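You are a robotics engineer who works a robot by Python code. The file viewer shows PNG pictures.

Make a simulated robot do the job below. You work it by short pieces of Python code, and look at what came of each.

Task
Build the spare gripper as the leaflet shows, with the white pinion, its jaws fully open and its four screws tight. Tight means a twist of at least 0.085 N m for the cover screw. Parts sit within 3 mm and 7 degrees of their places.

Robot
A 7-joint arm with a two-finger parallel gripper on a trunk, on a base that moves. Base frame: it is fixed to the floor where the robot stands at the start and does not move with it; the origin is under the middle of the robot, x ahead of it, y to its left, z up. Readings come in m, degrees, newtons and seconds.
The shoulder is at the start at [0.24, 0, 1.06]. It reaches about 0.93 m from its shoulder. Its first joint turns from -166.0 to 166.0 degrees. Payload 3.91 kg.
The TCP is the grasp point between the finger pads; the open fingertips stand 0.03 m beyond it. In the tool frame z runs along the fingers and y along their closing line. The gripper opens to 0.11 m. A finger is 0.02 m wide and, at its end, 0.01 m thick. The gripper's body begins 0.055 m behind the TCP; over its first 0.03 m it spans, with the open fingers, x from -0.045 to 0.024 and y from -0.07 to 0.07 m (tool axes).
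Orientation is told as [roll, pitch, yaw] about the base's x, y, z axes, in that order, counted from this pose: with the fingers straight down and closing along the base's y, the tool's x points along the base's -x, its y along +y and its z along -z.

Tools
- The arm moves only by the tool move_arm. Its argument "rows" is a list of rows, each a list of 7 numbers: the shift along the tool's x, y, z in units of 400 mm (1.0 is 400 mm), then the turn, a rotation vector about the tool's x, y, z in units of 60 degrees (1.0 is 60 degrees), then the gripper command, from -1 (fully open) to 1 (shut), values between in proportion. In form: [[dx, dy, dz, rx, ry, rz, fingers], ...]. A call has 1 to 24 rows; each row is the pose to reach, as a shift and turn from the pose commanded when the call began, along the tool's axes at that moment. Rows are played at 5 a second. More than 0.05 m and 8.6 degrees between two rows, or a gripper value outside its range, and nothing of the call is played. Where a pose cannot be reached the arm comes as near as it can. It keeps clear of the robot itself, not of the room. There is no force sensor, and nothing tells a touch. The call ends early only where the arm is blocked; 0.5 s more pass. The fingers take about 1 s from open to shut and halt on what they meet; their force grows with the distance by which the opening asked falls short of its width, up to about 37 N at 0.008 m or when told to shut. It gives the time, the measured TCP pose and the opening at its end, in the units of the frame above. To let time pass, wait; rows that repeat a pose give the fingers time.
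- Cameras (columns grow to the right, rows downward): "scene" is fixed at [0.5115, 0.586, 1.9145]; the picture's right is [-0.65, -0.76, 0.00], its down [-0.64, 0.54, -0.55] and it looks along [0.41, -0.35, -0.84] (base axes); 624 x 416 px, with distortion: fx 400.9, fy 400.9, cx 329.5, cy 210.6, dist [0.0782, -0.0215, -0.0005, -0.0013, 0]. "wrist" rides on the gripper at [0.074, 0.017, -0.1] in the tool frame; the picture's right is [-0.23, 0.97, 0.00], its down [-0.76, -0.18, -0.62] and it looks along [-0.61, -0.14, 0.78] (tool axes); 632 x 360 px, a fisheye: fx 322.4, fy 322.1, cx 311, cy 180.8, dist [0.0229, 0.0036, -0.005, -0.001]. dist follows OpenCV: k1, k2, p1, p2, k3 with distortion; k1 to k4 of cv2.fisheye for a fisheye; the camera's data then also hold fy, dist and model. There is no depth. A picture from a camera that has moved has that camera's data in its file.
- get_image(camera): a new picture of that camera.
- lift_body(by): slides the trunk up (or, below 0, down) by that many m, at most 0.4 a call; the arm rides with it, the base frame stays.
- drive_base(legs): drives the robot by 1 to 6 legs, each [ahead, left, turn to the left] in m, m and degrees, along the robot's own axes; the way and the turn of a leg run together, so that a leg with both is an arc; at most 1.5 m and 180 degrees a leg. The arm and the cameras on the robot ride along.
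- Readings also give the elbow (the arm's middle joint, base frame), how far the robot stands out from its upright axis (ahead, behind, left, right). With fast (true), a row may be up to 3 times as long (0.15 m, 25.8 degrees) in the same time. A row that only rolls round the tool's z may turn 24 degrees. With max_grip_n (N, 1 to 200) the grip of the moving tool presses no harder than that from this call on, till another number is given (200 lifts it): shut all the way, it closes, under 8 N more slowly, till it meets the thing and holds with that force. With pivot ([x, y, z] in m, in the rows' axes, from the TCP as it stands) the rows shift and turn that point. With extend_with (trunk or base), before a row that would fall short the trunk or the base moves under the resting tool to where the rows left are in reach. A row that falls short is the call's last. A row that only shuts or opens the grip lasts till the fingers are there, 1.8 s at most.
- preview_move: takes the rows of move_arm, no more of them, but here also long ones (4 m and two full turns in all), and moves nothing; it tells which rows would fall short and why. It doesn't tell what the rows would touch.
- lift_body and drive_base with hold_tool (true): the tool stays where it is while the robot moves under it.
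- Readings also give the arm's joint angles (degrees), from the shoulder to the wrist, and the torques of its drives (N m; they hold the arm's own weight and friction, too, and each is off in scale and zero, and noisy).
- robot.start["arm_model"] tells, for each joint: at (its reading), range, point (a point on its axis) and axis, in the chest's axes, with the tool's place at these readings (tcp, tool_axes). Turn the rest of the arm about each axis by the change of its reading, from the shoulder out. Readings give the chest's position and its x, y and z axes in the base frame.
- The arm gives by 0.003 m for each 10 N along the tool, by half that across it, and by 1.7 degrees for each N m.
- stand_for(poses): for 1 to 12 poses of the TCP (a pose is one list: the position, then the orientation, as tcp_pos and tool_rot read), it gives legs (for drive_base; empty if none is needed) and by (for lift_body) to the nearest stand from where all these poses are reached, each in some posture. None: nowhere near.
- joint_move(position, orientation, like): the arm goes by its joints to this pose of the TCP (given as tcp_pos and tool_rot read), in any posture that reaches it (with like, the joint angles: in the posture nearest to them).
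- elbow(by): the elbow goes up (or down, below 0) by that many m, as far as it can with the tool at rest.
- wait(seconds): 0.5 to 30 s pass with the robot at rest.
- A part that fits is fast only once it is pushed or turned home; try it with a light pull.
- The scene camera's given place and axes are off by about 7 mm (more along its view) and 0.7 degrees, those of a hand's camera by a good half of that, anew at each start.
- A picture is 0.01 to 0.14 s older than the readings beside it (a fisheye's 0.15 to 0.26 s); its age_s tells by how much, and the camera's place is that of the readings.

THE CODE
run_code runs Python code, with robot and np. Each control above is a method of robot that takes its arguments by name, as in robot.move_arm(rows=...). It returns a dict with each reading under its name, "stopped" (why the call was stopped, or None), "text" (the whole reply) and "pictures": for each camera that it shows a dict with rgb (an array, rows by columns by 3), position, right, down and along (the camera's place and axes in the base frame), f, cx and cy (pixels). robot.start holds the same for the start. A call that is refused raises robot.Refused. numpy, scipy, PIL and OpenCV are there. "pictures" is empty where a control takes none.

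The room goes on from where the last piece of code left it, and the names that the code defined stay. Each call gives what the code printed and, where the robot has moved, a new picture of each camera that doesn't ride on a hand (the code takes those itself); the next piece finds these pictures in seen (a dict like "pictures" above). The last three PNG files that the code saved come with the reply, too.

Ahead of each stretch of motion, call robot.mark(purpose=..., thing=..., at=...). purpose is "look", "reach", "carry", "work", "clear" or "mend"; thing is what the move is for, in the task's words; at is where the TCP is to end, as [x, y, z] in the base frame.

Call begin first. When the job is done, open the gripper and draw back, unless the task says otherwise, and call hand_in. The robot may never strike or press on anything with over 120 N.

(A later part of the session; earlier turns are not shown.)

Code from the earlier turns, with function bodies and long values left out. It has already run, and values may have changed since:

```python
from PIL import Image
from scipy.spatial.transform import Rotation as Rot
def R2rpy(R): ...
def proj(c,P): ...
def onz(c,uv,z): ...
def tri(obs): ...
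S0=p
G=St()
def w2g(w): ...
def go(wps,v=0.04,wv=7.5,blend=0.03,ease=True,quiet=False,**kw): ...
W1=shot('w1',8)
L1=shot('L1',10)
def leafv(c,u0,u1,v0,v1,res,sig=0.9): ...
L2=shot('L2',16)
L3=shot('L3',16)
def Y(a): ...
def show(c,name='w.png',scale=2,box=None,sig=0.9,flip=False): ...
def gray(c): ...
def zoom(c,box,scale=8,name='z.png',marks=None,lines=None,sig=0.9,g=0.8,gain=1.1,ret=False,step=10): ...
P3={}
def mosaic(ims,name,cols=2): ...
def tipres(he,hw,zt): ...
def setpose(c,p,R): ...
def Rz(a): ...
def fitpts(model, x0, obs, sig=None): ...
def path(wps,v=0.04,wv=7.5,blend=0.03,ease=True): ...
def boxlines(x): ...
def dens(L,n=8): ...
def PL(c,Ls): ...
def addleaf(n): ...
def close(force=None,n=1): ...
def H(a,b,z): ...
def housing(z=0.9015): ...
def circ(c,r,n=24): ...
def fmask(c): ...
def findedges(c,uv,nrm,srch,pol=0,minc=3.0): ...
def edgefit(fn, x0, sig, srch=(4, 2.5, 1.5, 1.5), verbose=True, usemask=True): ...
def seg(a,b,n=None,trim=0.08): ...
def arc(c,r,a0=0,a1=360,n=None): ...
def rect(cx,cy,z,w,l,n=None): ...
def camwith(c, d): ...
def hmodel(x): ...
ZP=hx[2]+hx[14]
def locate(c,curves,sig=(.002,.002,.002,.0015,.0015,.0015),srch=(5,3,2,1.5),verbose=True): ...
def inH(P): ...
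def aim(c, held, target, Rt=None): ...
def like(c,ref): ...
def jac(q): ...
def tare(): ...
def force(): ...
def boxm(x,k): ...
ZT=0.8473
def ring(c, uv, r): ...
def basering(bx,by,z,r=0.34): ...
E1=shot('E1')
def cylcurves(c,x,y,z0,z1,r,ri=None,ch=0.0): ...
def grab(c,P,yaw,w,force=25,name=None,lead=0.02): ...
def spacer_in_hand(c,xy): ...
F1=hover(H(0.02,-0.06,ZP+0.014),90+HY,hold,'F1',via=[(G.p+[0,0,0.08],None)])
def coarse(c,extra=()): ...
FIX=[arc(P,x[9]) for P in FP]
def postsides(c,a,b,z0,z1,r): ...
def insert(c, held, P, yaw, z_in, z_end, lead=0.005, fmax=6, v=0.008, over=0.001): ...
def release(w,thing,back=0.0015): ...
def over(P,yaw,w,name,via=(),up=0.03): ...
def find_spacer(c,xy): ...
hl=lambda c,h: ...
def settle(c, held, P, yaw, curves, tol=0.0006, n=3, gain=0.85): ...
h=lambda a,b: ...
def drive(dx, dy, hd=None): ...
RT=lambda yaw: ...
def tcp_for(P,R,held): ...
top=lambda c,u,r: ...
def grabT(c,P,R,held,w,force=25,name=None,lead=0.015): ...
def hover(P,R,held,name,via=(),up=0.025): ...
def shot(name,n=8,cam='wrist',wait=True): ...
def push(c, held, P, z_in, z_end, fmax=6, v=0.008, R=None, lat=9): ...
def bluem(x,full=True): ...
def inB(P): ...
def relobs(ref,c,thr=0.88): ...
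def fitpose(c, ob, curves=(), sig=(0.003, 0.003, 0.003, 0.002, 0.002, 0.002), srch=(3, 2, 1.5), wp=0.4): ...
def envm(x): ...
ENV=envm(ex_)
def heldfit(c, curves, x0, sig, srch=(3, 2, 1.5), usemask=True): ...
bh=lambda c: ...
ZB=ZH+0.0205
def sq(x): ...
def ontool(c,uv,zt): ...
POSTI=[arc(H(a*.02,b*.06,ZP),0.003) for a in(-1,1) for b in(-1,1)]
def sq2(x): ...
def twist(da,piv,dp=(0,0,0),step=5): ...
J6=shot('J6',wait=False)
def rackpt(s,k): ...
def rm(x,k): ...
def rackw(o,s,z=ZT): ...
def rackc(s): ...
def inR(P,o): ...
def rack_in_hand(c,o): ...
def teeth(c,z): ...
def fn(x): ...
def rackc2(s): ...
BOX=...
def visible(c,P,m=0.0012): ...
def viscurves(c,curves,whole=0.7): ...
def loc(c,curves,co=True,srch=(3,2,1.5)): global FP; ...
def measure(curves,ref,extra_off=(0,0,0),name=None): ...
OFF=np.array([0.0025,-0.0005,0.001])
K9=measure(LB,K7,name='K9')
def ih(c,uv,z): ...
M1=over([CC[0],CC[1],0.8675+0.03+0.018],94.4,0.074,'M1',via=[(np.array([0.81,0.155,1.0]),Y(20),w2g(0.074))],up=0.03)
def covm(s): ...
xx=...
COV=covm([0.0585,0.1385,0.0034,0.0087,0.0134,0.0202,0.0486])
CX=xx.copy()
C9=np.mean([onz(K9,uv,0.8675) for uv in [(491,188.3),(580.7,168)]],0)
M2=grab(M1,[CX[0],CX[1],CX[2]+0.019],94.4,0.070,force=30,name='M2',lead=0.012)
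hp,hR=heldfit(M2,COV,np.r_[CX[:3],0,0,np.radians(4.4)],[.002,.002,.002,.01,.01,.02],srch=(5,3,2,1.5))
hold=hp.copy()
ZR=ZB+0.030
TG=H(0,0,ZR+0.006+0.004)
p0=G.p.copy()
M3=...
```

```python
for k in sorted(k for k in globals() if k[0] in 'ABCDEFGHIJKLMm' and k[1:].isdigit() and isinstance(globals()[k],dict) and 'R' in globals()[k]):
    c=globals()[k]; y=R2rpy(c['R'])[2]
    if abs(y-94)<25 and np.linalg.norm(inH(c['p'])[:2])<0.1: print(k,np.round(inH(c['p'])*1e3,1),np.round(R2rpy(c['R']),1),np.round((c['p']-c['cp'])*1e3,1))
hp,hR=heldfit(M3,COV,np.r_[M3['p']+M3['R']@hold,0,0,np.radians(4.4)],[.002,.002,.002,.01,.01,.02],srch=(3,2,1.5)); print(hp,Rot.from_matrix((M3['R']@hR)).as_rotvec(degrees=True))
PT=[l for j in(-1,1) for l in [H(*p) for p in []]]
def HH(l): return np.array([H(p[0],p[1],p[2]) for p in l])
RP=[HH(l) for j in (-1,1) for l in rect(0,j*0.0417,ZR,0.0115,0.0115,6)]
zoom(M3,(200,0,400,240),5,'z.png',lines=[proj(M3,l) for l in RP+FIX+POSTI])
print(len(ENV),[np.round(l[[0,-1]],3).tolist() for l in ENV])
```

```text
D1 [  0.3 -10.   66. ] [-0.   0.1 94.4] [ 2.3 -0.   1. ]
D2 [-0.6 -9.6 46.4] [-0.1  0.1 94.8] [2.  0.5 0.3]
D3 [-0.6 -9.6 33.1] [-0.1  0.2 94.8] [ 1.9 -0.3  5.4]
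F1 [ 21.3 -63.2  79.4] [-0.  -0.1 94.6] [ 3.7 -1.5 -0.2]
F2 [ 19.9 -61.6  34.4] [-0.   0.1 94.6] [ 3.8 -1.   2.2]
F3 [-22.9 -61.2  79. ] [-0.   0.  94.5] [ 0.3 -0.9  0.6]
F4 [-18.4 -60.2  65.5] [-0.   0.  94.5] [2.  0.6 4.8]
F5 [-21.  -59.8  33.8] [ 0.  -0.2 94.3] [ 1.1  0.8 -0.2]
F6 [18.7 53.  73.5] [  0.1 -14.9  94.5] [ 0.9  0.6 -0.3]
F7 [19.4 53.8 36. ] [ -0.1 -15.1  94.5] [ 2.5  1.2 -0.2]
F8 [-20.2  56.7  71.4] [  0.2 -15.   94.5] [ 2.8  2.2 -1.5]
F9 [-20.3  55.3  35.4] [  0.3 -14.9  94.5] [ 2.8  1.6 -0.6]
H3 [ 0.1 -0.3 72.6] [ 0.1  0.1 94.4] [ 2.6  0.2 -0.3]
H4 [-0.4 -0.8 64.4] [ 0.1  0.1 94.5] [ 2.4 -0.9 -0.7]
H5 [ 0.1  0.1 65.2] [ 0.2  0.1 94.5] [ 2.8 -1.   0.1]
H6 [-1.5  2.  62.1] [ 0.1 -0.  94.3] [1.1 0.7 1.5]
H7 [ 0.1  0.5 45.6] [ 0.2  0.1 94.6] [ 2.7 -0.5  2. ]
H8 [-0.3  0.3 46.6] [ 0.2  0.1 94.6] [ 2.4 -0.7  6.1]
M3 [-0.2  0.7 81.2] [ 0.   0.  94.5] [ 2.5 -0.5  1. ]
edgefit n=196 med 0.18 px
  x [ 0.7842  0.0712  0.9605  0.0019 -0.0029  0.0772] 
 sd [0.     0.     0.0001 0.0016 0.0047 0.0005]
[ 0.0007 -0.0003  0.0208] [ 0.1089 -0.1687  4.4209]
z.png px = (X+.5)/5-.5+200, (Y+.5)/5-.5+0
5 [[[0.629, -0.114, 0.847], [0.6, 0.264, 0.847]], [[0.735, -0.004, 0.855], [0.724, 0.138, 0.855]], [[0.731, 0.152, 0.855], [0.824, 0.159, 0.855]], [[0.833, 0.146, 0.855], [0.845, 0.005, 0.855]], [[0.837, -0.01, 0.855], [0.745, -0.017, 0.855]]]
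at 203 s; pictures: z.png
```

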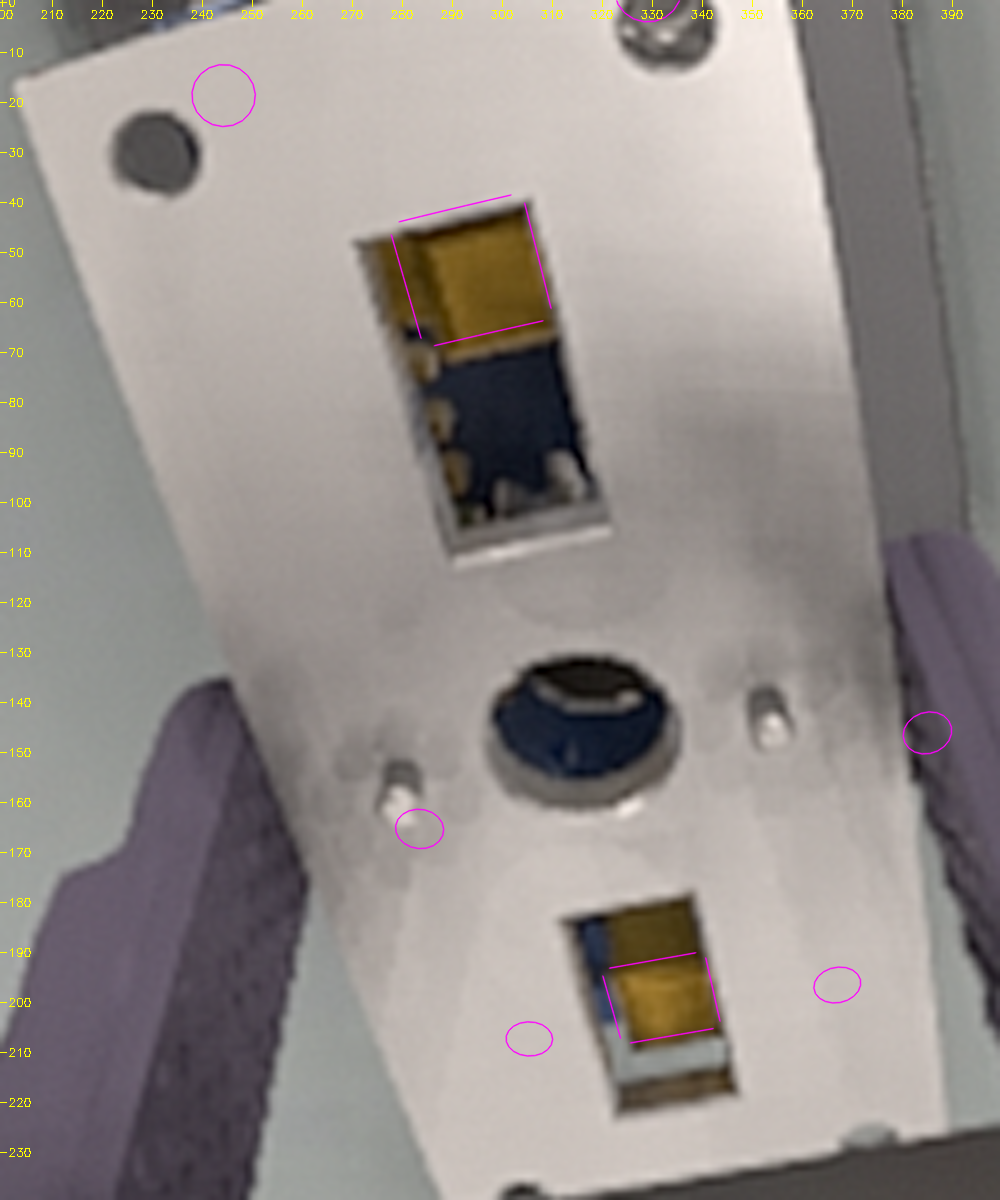

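```python
hold=hp.copy()
def covbox(c):
    q=inH(c['p']+c['R']@hold); return (q[0]-0.0295,q[0]+0.0295,q[1]-0.0695,q[1]+0.0695,q[2]-0.006,q[2])
def locenv(c,refs=('D1','F1','H5'),extra=(),box=None):
    ob=[o for r in refs for o in relobs(globals()[r],c)]
    if box is not None: BOX.append(box)
    cv=viscurves(c,ENV)
    if box is not None: BOX.pop()
    fitpose(c,ob,cv+list(extra),sig=(.002,.002,.002,.0015,.0015,.002)); return cv
for refs in (('D1',),('F1',),('H5',),('D1','F1','H5')):
    setpose(M3,M3['cp']+OFF,M3['cR']); cv=locenv(M3,refs,box=covbox(M3)); print(refs,np.round(inH(M3['p']+M3['R']@hold)*1e3,2))
zoom(M3,(200,0,400,240),5,'z.png',lines=[proj(M3,l) for l in RP+FIX+POSTI+cv])
```

```text
pose: 75 pts 32 edge, med 1.35 px, sd mm [0.15 0.26 0.12] tool [0.7852 0.0706 0.9807] [ 0.04  0.09 94.42] -cmd [ 3.7 -1.8  0.5] [-0.1   0.03 -0.06]
('D1',) [ 1.19 -1.41 59.9 ]
pose: 37 pts 32 edge, med 1.17 px, sd mm [0.17 0.29 0.13] tool [0.7851 0.0703 0.98  ] [ 0.06  0.15 94.57] -cmd [ 3.6 -2.  -0.2] [-0.16  0.05  0.09]
('F1',) [ 1.08 -1.62 59.23]
pose: 72 pts 32 edge, med 1.17 px, sd mm [0.15 0.25 0.12] tool [0.7854 0.0711 0.9811] [ 0.06  0.21 94.44] -cmd [ 3.9 -1.2  0.8] [-0.21  0.04 -0.04]
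('H5',) [ 1.44 -0.87 60.25]
pose: 184 pts 31 edge, med 1.31 px, sd mm [0.13 0.21 0.1 ] tool [0.7852 0.0706 0.9807] [ 0.05  0.08 94.46] -cmd [ 3.8 -1.8  0.4] [-0.08  0.04 -0.02]
('D1', 'F1', 'H5') [ 1.27 -1.4  59.86]
z.png px = (X+.5)/5-.5+200, (Y+.5)/5-.5+0
at 203 s; pictures: z.png
```

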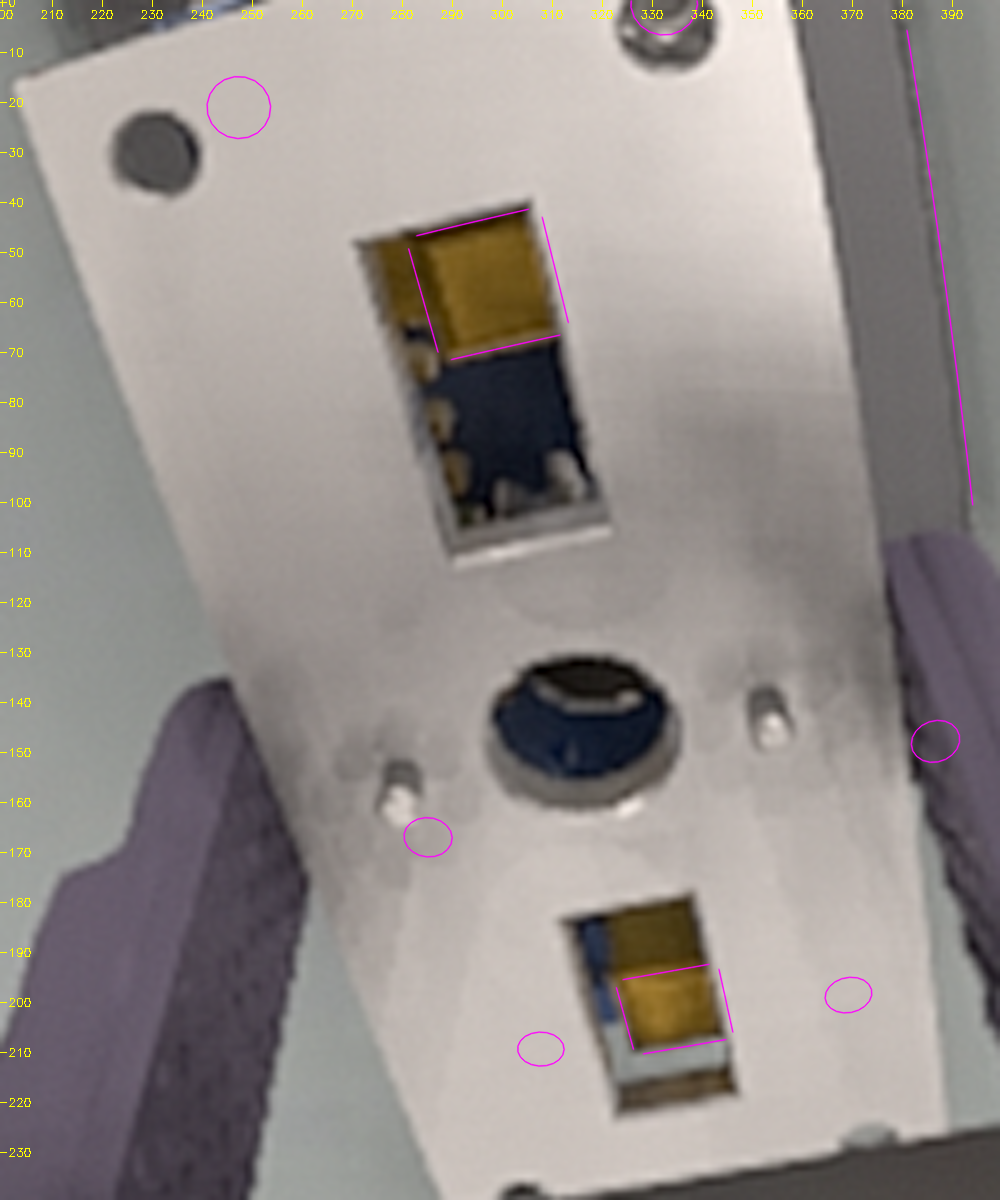

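```python
TG=H(0,0,ZR+0.006+0.0015)
p1,R1=aim(M3,hold,TG,Y(94.5)); go([(p1,R1)],v=0.008,quiet=True)
M4=shot('M4',6); like(M4,M3); cv=locenv(M4,box=covbox(M4)); print(np.round(inH(M4['p']+M4['R']@hold)*1e3,2))
zoom(M4,(200,0,400,240),5,'z.png',lines=[proj(M4,l) for l in RP+POSTI+cv])
```

```text
pose: 184 pts 32 edge, med 0.22 px, sd mm [0.13 0.21 0.1 ] tool [0.7839 0.072  0.9794] [ 0.06  0.06 94.44] -cmd [ 3.8 -1.6  1. ] [-0.15  0.1  -0.08]
[ 0.    0.16 58.55]
z.png px = (X+.5)/5-.5+200, (Y+.5)/5-.5+0
at 204 s; pictures: scene, z.png
```

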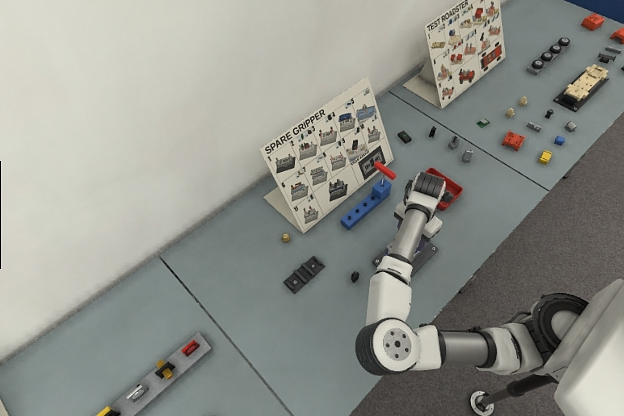

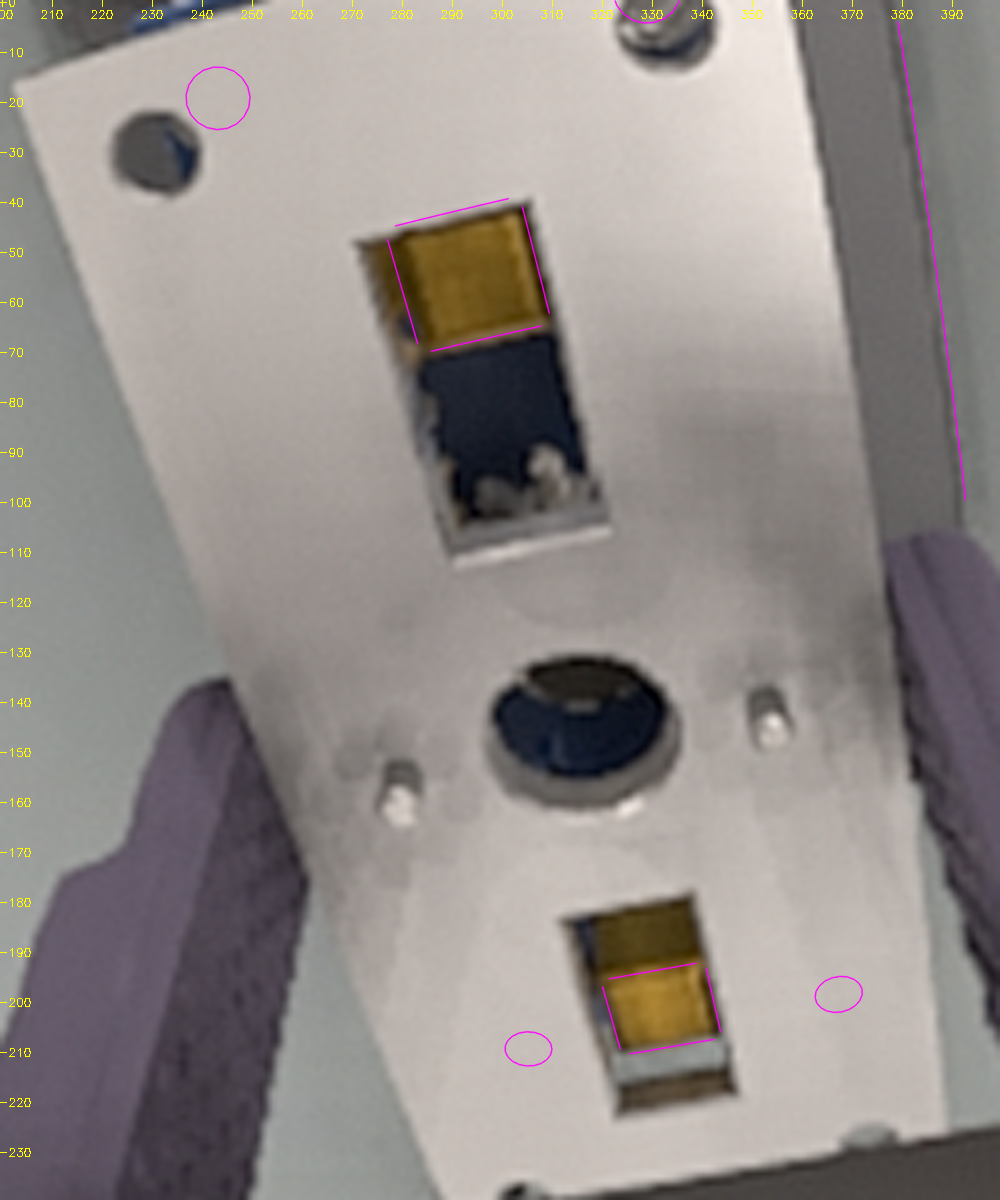

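```python
ok=push(M4,hold,H(0,0,ZR+0.006),ZR+0.006-0.005,ZP+0.006+0.003,fmax=4,v=0.006); print(ok)
M5=shot('M5',6); like(M5,M4); cv=locenv(M5,box=covbox(M5)); print(np.round(inH(M5['p']+M5['R']@hold)*1e3,2))
zoom(M5,(200,0,400,240),5,'z.png',lines=[proj(M5,l) for l in RP+POSTI+cv])
```

```text
push N [ 0.2 -0.2 -1.1] dtq [-0.15 -0.43  0.07  0.46  0.08 -0.06  0.  ]
t 206.0 tcp [0.7831 0.0723 0.9634] rot [0.3, 0.2, 94.3] w 0.0578 | err mm [ 3.1 -1.2  1.7] deg [-0.3   0.33 -0.22] stop None
   q [-57.8 105.9  79.8 125.9  71.1  88.7  20.7] tq [-0.69, 12.67, -8.59, -5.35, -0.1, 0.09, 0.0] elbow [0.5991, 0.3824, 1.1669] chest [0.3101, 0.0897, 1.0616]
   push N [ 0.  -0.4 -0.6] dtq [-0.06 -0.4  -0.14  0.51  0.05 -0.09  0.  ]
True
pose: 164 pts 30 edge, med 0.21 px, sd mm [0.12 0.2  0.09] tool [0.7842 0.0723 0.9629] [ 0.05  0.11 94.44] -cmd [ 4.2 -1.1  1.1] [-0.2   0.09 -0.08]
[ 0.38  0.44 42.05]
z.png px = (X+.5)/5-.5+200, (Y+.5)/5-.5+0
at 207 s; pictures: scene, z.png
```

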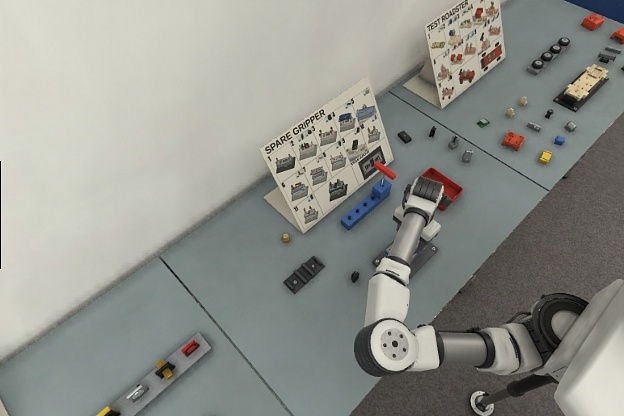

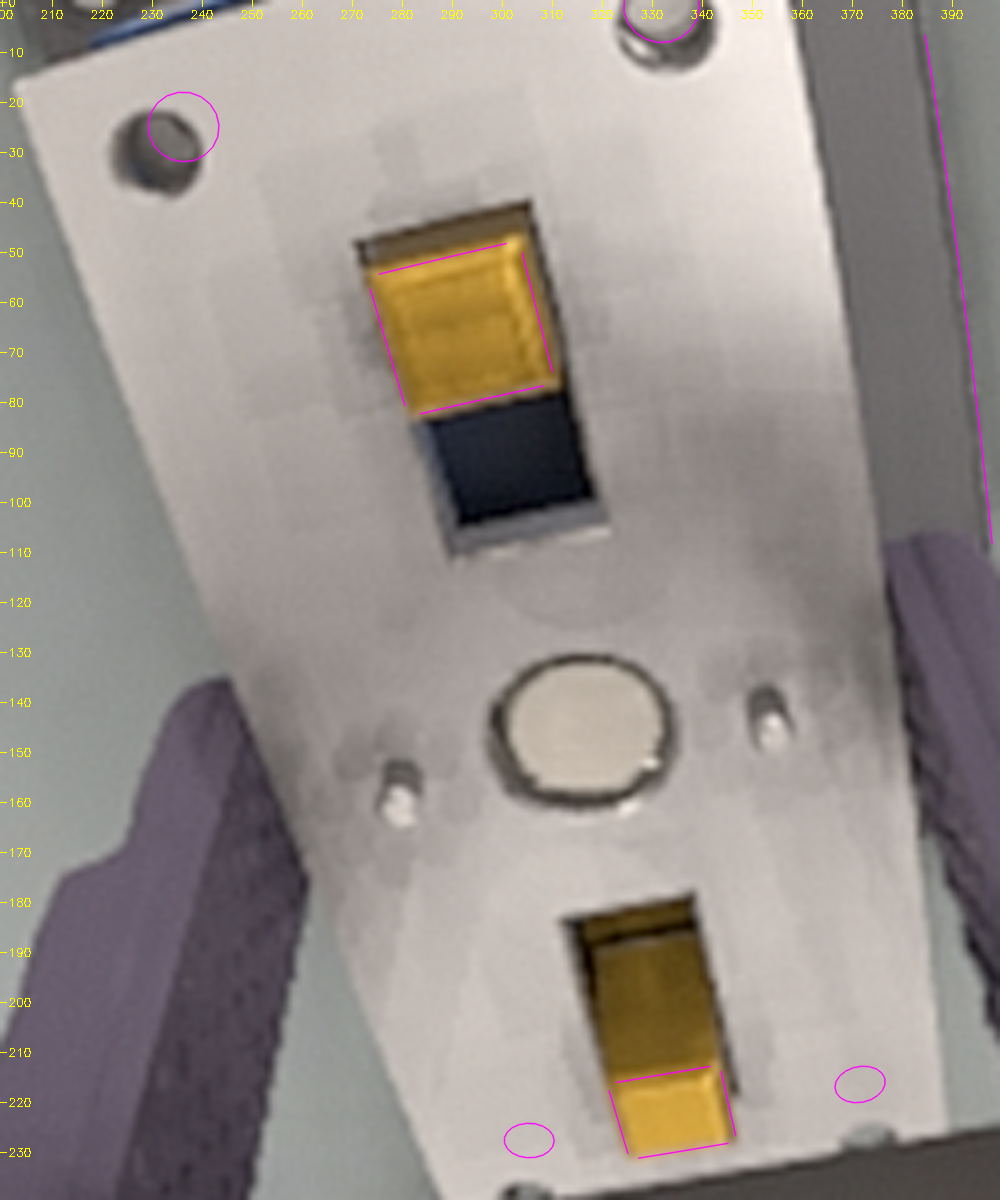

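```python
tare()
go([(G.p+[-0.0004,-0.0004,-0.0058],None)],v=0.005); force()
M6=shot('M6',6); like(M6,M5); setpose(M6,M6['p']+[0,0,0.002],M6['R']); cv=locenv(M6,box=covbox(M6)); 
hp,hR=heldfit(M6,COV[:4]+COV[4:8],np.r_[M6['p']+M6['R']@hold,0,0,np.radians(4.4)],[.002,.002,.002,.01,.01,.02],srch=(3,2,1.5)); print(hp,Rot.from_matrix((M6['R']@hR)).as_rotvec(degrees=True))
print(np.round(inH(M6['p']+M6['R']@hold)*1e3,2))
zoom(M6,(200,0,400,240),5,'z.png',lines=[proj(M6,l) for l in RP+POSTI+cv])
```

```text
t 207.3 tcp [0.783  0.0715 0.9585] rot [0.2, 0.2, 94.3] w 0.0578 | err mm [ 3.4 -1.6  2.6] deg [-0.3   0.23 -0.22] stop None
   q [-57.8 105.6  80.4 126.3  71.6  88.2  20.4] tq [-1.42, 12.08, -7.36, -4.32, -0.51, 0.32, 0.07] elbow [0.6038, 0.3864, 1.1659] chest [0.3102, 0.0897, 1.0617]
   push N [-1.8  0.4 -4. ] dtq [-0.76 -1.31  1.17  1.13 -0.33  0.13  0.06]
pose: 155 pts 30 edge, med 0.56 px, sd mm [0.12 0.2  0.09] tool [0.7836 0.0716 0.958 ] [ 0.02  0.12 94.47] -cmd [ 4.  -1.5  2.1] [-0.2   0.06 -0.05]
edgefit n=131 med 0.17 px
  x [ 0.7839  0.0711  0.9372 -0.0014 -0.0015  0.076 ] 
 sd [0.     0.     0.0002 0.0022 0.0076 0.0006]
[ 0.0005 -0.0003  0.0208] [-0.0793 -0.0846  4.3543]
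[-0.26 -0.3  37.18]
z.png px = (X+.5)/5-.5+200, (Y+.5)/5-.5+0
at 208 s; pictures: scene, z.png
```

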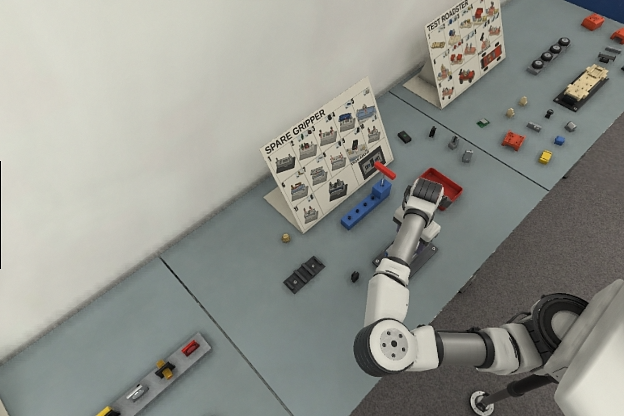

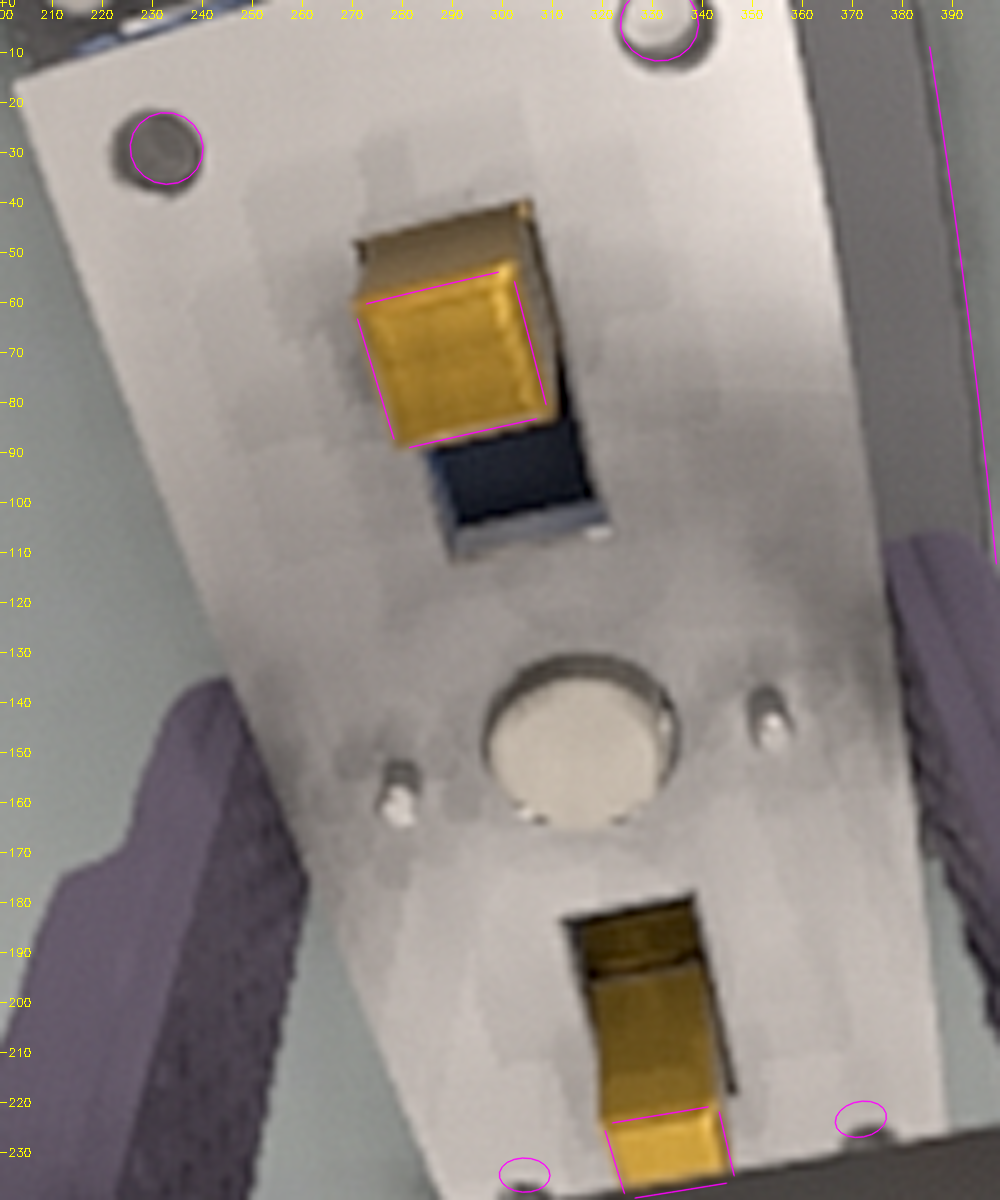

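```python
go([(G.p+[0,0,-0.003],None)],v=0.005); force()
M7=shot('M7',6); like(M7,M6); setpose(M7,M7['p']+[0,0,0.003],M7['R']); cv=locenv(M7,box=covbox(M7)); 
print(np.round(inH(M7['p']+M7['R']@hold)*1e3,2))
zoom(M7,(200,0,400,240),4,'z.png',lines=[proj(M7,l) for l in RP+POSTI+cv])
show(M7,'w.png')
```

```text
t 208.4 tcp [0.783  0.0715 0.9584] rot [0.2, 0.2, 94.3] w 0.0578 | err mm [ 3.4 -1.6  5.5] deg [-0.3   0.23 -0.22] stop None
   q [-57.7 105.6  80.5 126.2  71.7  88.2  20.4] tq [0.57, 10.89, -4.76, -2.9, -0.68, 0.02, -0.08] elbow [0.6053, 0.3861, 1.1619] chest [0.3095, 0.0899, 1.0619]
   push N [ -2.2  -2.1 -12.5] dtq [ 1.23 -2.5   3.77  2.55 -0.5  -0.17 -0.09]
pose: 153 pts 30 edge, med 0.15 px, sd mm [0.12 0.2  0.09] tool [0.7836 0.0714 0.9579] [ 0.    0.12 94.48] -cmd [ 4.  -1.6  5. ] [-0.2   0.04 -0.04]
[-0.28 -0.43 37.1 ]
z.png px = (X+.5)/4-.5+200, (Y+.5)/4-.5+0
at 209 s; pictures: scene, z.png, w.png
```

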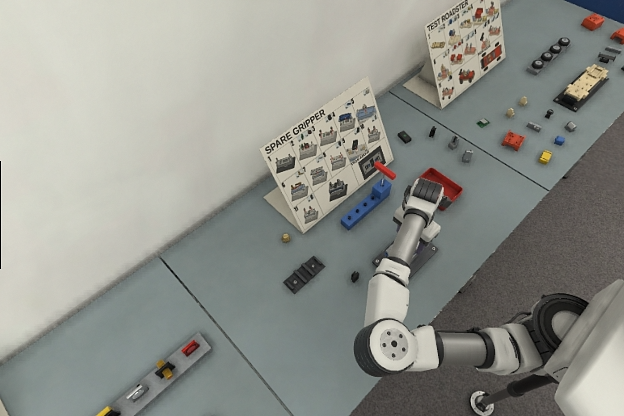

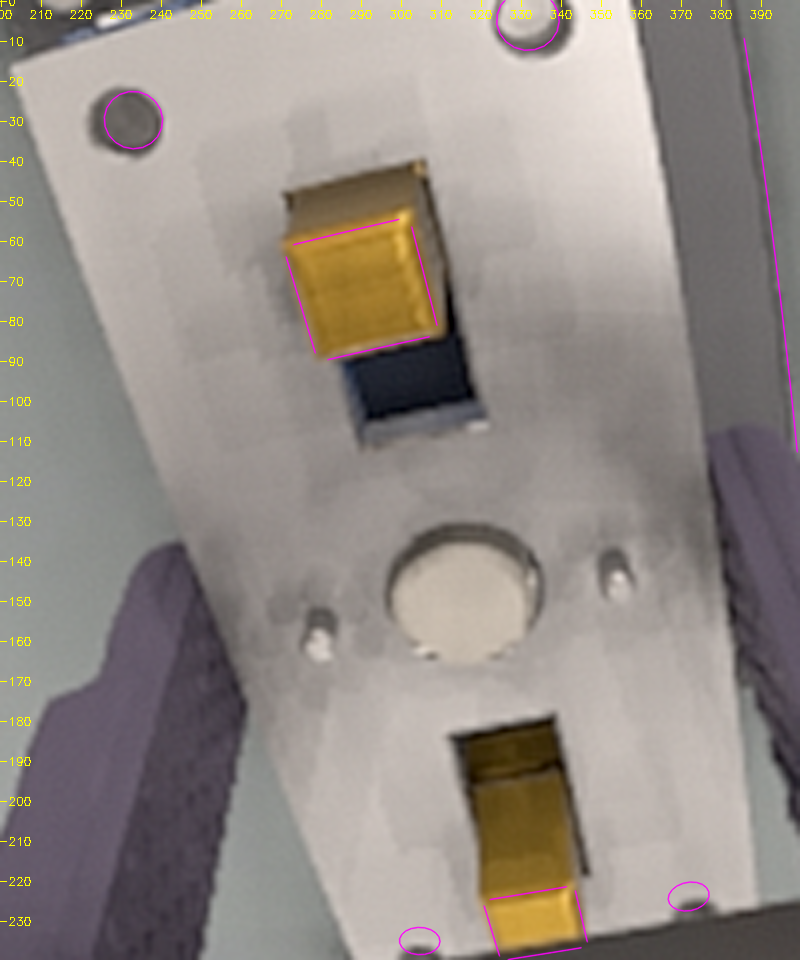

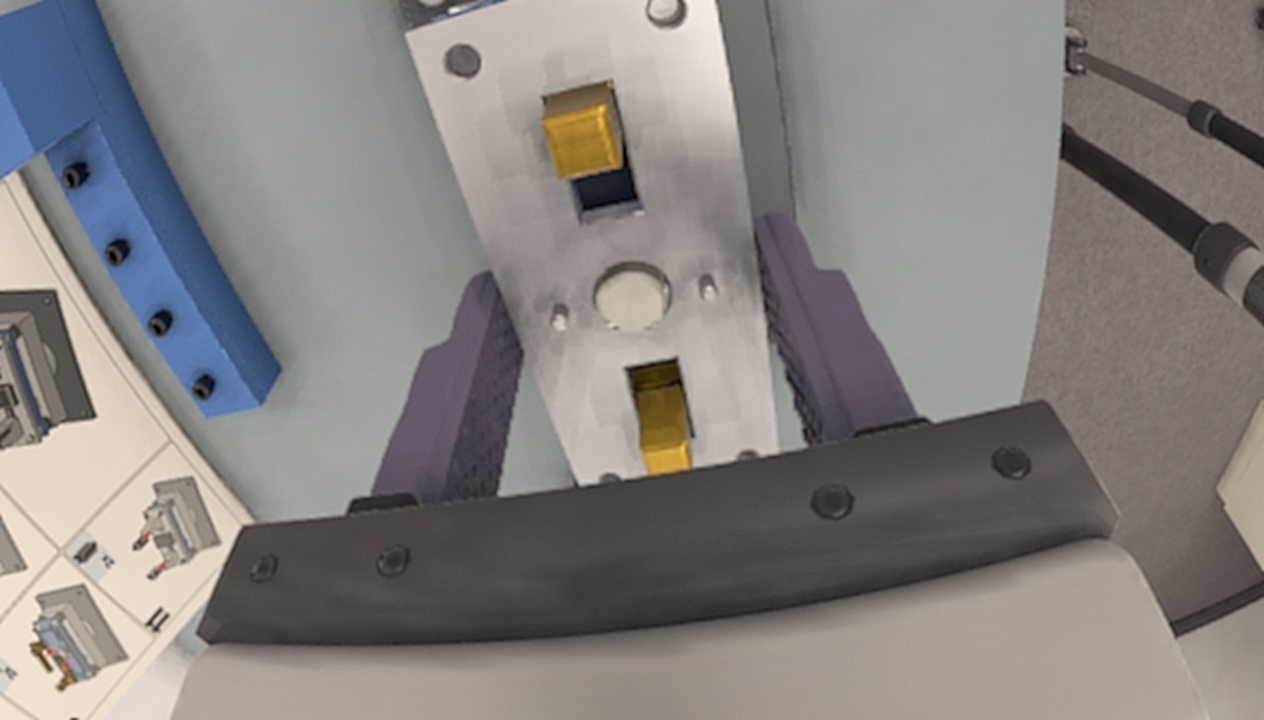

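```python
ZC=0.9371
D0=np.array([0.99,-0.025,0.96]); L=[]
for k in sorted(k for k in globals() if k[0] in 'ABCDEFGHIJKLMWm' and k[1:].isdigit() and isinstance(globals()[k],dict) and 'f32' in globals()[k]):
    c=globals()[k]; u=proj(c,D0)[0]; d=np.linalg.norm(c['position']-D0)
    if 8<u[0]<624 and 8<u[1]<352 and (D0-c['position'])@c['along']>0 and not fmask(c)[int(u[1]),int(u[0])]: L.append((d,k,u)); print(k,round(d,3),u.round(),c['position'].round(3))
```

```text
E1 0.351 [ 56. 350.] [ 0.721 -0.238  1.029]
F1 0.23 [ 14. 147.] [ 0.801 -0.068  1.084]
J6 0.322 [ 12. 158.] [0.732 0.072 1.127]
W1 0.498 [337. 219.] [0.64  0.017 1.312]
at 209 s; pictures: none, as the robot has not moved
```

```python
ims=[]
for k,sc,hw in (('W1',8,40),('F1',5,64),('J6',5,64),('E1',5,64)):
    c=globals()[k]; u=proj(c,[0.99,-0.025,0.93])[0]; x0=max(0,u[0]-hw); y0=min(max(0,u[1]-hw),360-2*hw)
    ims.append(zoom(c,(x0,y0,x0+2*hw,y0+2*hw),sc,ret=True)); print(k,int(round(x0)),int(round(y0)),sc)
mosaic(ims,'z.png')
SC=shot('SC',6,'scene')
zoom(SC,(335,150,405,235),10,'z2.png')
```

```text
W1 296 166 8
F1 0 59 5
J6 0 75 5
E1 3 232 5
z2.png px = (X+.5)/10-.5+335, (Y+.5)/10-.5+150
at 209 s; pictures: z.png, z2.png
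```

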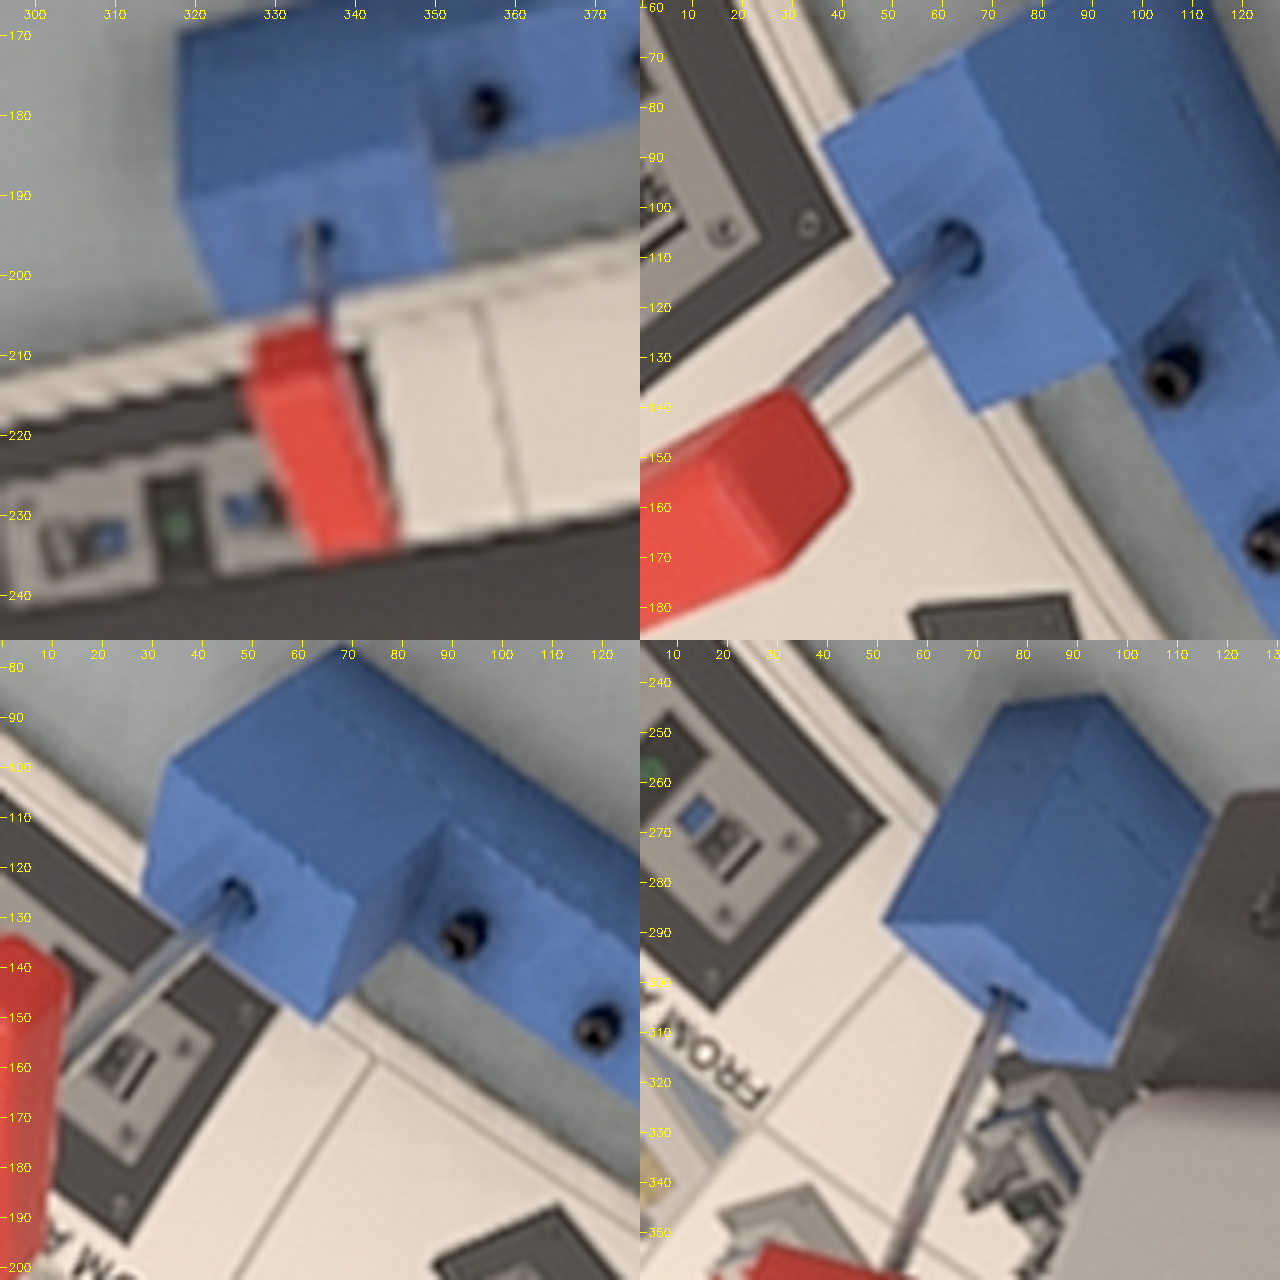

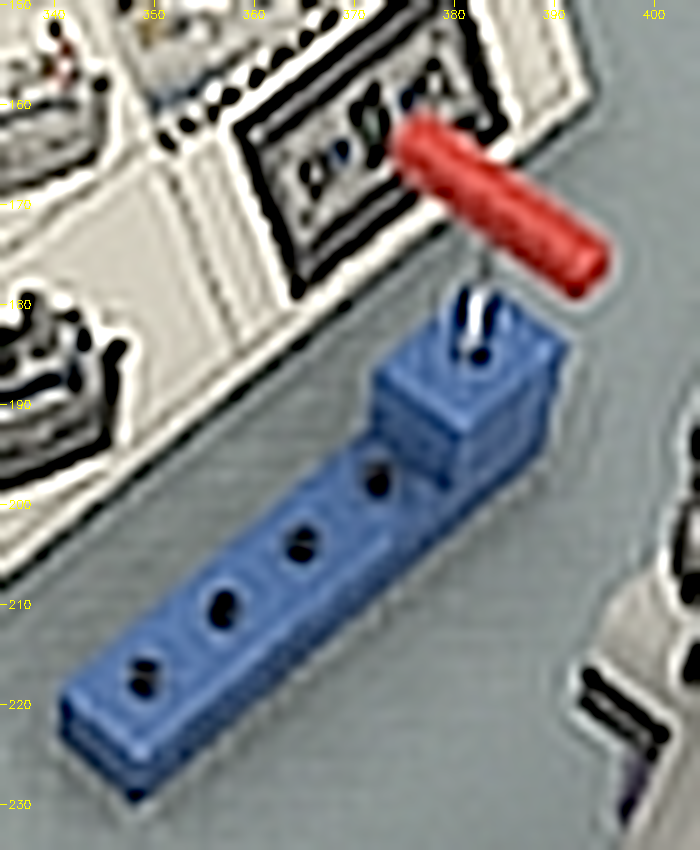

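```python
for k in ('position','right','down','along'): SC[k]=S0[k]
T={}
for nm,o in dict(hole=[(W1,(335.5,195)),(F1,(63.5,108)),(J6,(47.5,126)),(E1,(76,303.5)),(SC,(382.3,183.5))],
 NL=[(F1,(95.5,129.5)),(J6,(72,128)),(E1,(97,317)),(W1,(349,183.5)),(SC,(381,192))],NR=[(F1,(64,69)),(J6,(33.5,99)),(E1,(74,288.5)),(W1,(318.5,190)),(SC,(391.5,184))],
 FR=[(F1,(36,87)),(J6,(28,124)),(E1,(52,288)),(W1,(323.5,205))],FL=[(F1,(66,141)),(J6,(63,151)),(W1,(352.5,199)),(SC,(372,186.5))],
 hend=[(F1,(28.5,154)),(W1,(331.5,209.5)),(SC,(393.5,177))],
 s4=[(F1,(105.3,135.2)),(J6,(91.5,134.5)),(W1,(356.5,179.5))]).items():
    T[nm],e=tri(o); print(nm,T[nm],np.round(e,1))
for k in ('s1','s2','s3','s4','bNLt','bFLt'): print(k,P3[k])
zc=T['hend'][2]
print([onz(SC,uv,zc) for uv in [(375.5,163),(393.5,176.5)]])
```

```text
hole [ 0.9882 -0.0247  0.9073] [0.8 2.  1.7 1.4 1.2]
NL [ 0.9706 -0.0007  0.9059] [2.8 2.8 5.9 1.9 1. ]
NR [ 0.9715 -0.0495  0.9056] [0.4 1.2 0.9 0.4 0.4]
FR [ 1.0078 -0.0471  0.9047] [1.5 0.2 0.9 0.5]
FL [1.0032 0.0028 0.906 ] [0.3 0.2 0.3 0.1]
hend [ 0.9511 -0.0262  0.9795] [0.7 0.4 0.1]
s4 [0.9841 0.0163 0.8811] [0.4 0.8 0.6]
s1 [0.9764 0.121  0.8789]
s2 [0.9792 0.0858 0.8788]
s3 [0.9819 0.0506 0.8785]
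s4 [0.9847 0.0155 0.879 ]
bNLt [0.9567 0.1393 0.8732]
bFLt [0.9913 0.1422 0.8748]
[array([ 1.024 , -0.0228,  0.9795]), array([ 0.9525, -0.0273,  0.9795])]
at 209 s; pictures: none, as the robot has not moved
```

```python
for i,c in enumerate((L1,L2,L3)):
    a=leafv(c,-0.02,0.45,-0.02,0.33,0.0004); Image.fromarray(a).save('l%d.png'%i); print(a.shape)
```

```text
(875, 1175, 3)
(875, 1175, 3)
(875, 1175, 3)
at 209 s; pictures: l0.png, l1.png, l2.png
```

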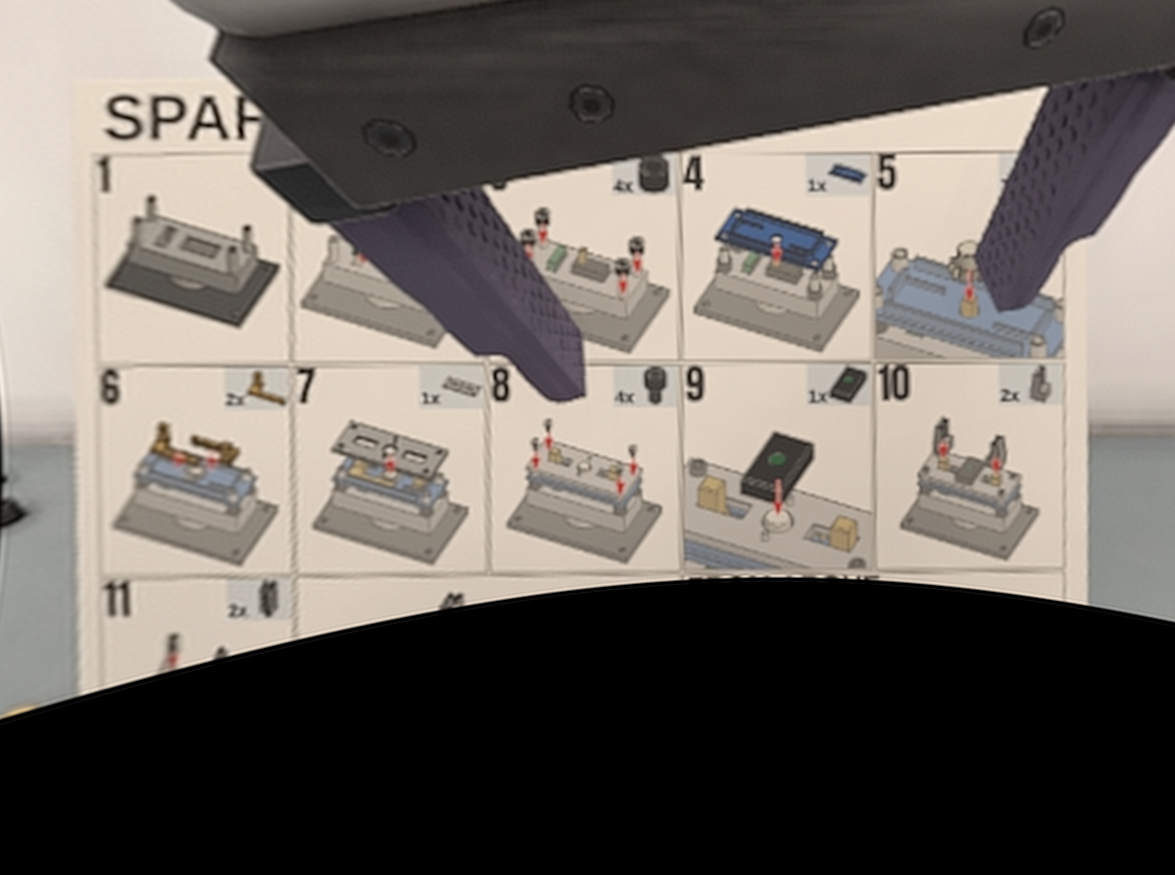

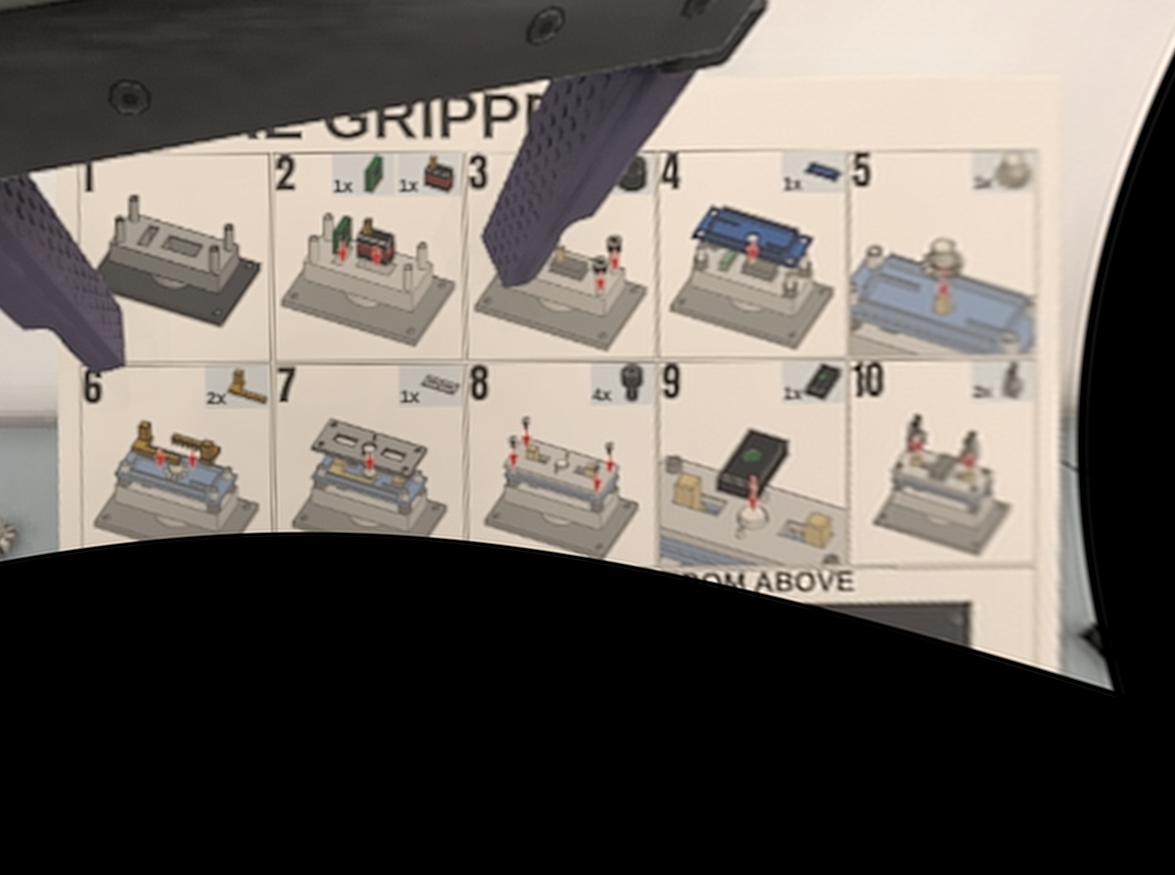

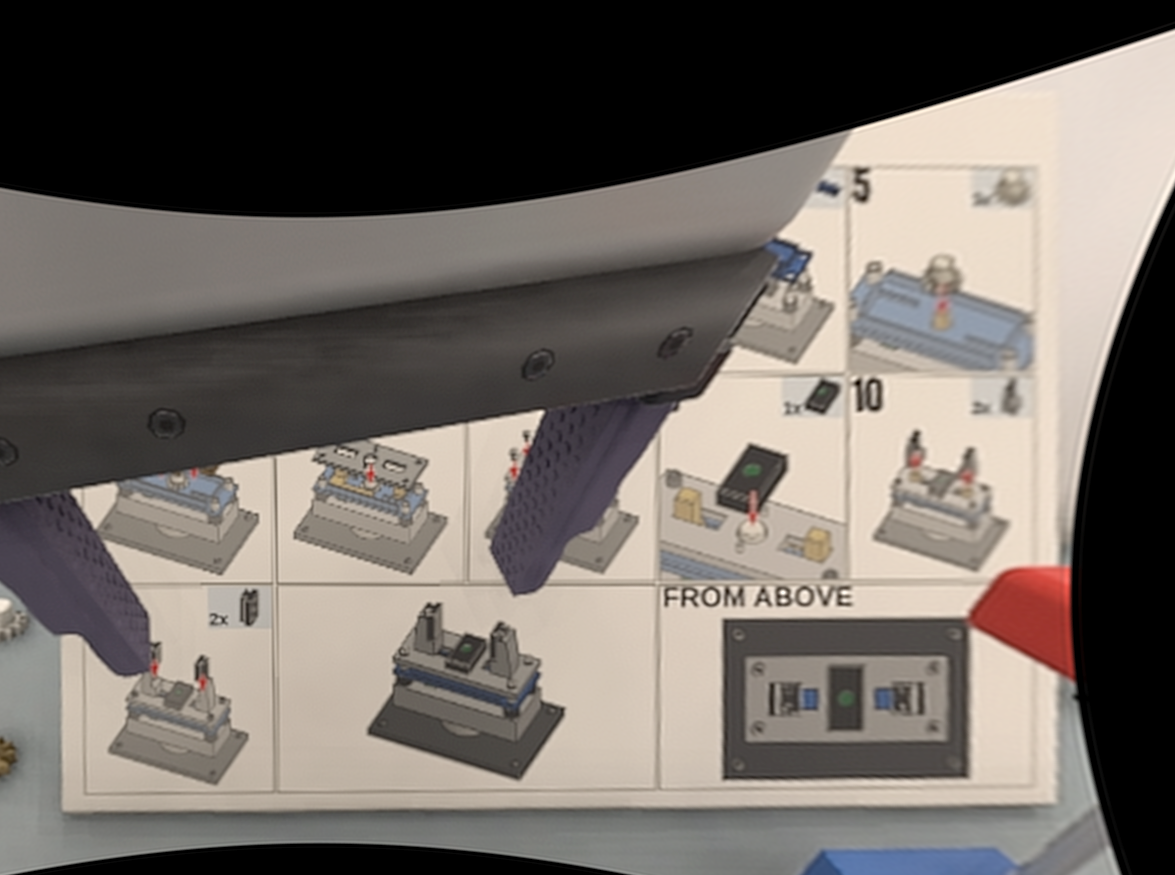

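```python
BOX.append((-0.029,0.029,-0.069,0.069,0.032,0.0366))
BOX+= [(-0.006,0.006,j*0.042-0.006,j*0.042+0.006,0.037,0.0505) for j in(-1,1)]
release(0.068,'cover',0.004)
S1=P3['s1']
robot.mark(purpose='reach',thing='screw 1',at=[S1[0],S1[1],0.905])
p0=G.p.copy()
N1=over([S1[0],S1[1],0.879+0.03+0.010],94.4,0.018,'N1',via=[(p0+[0,0,0.025],None,None,0.025),(p0+[0.03,0.01,0.045],None,w2g(0.068))],up=0.035)
show(N1,'w.png'); zoom(N1,(270,70,370,170),9,'z.png',marks=[proj(N1,S1)[0]])
```

```text
t 213.0 tcp [0.9748 0.1199 0.9184] rot [0.1, -0.1, 94.4] w 0.0178 | err mm [ 0.9 -1.6  0.4] deg [0.09 0.11 0.  ] stop None
   q [-42.   99.9  91.2  87.3  80.1  89.4  44.8] tq [-0.73, 18.29, -9.2, -4.16, -0.12, 0.15, -0.01] elbow [0.6804, 0.3277, 1.1234] chest [0.31, 0.0897, 1.0616]
z.png px = (X+.5)/9-.5+270, (Y+.5)/9-.5+70
at 214 s; pictures: scene, w.png, z.png
```

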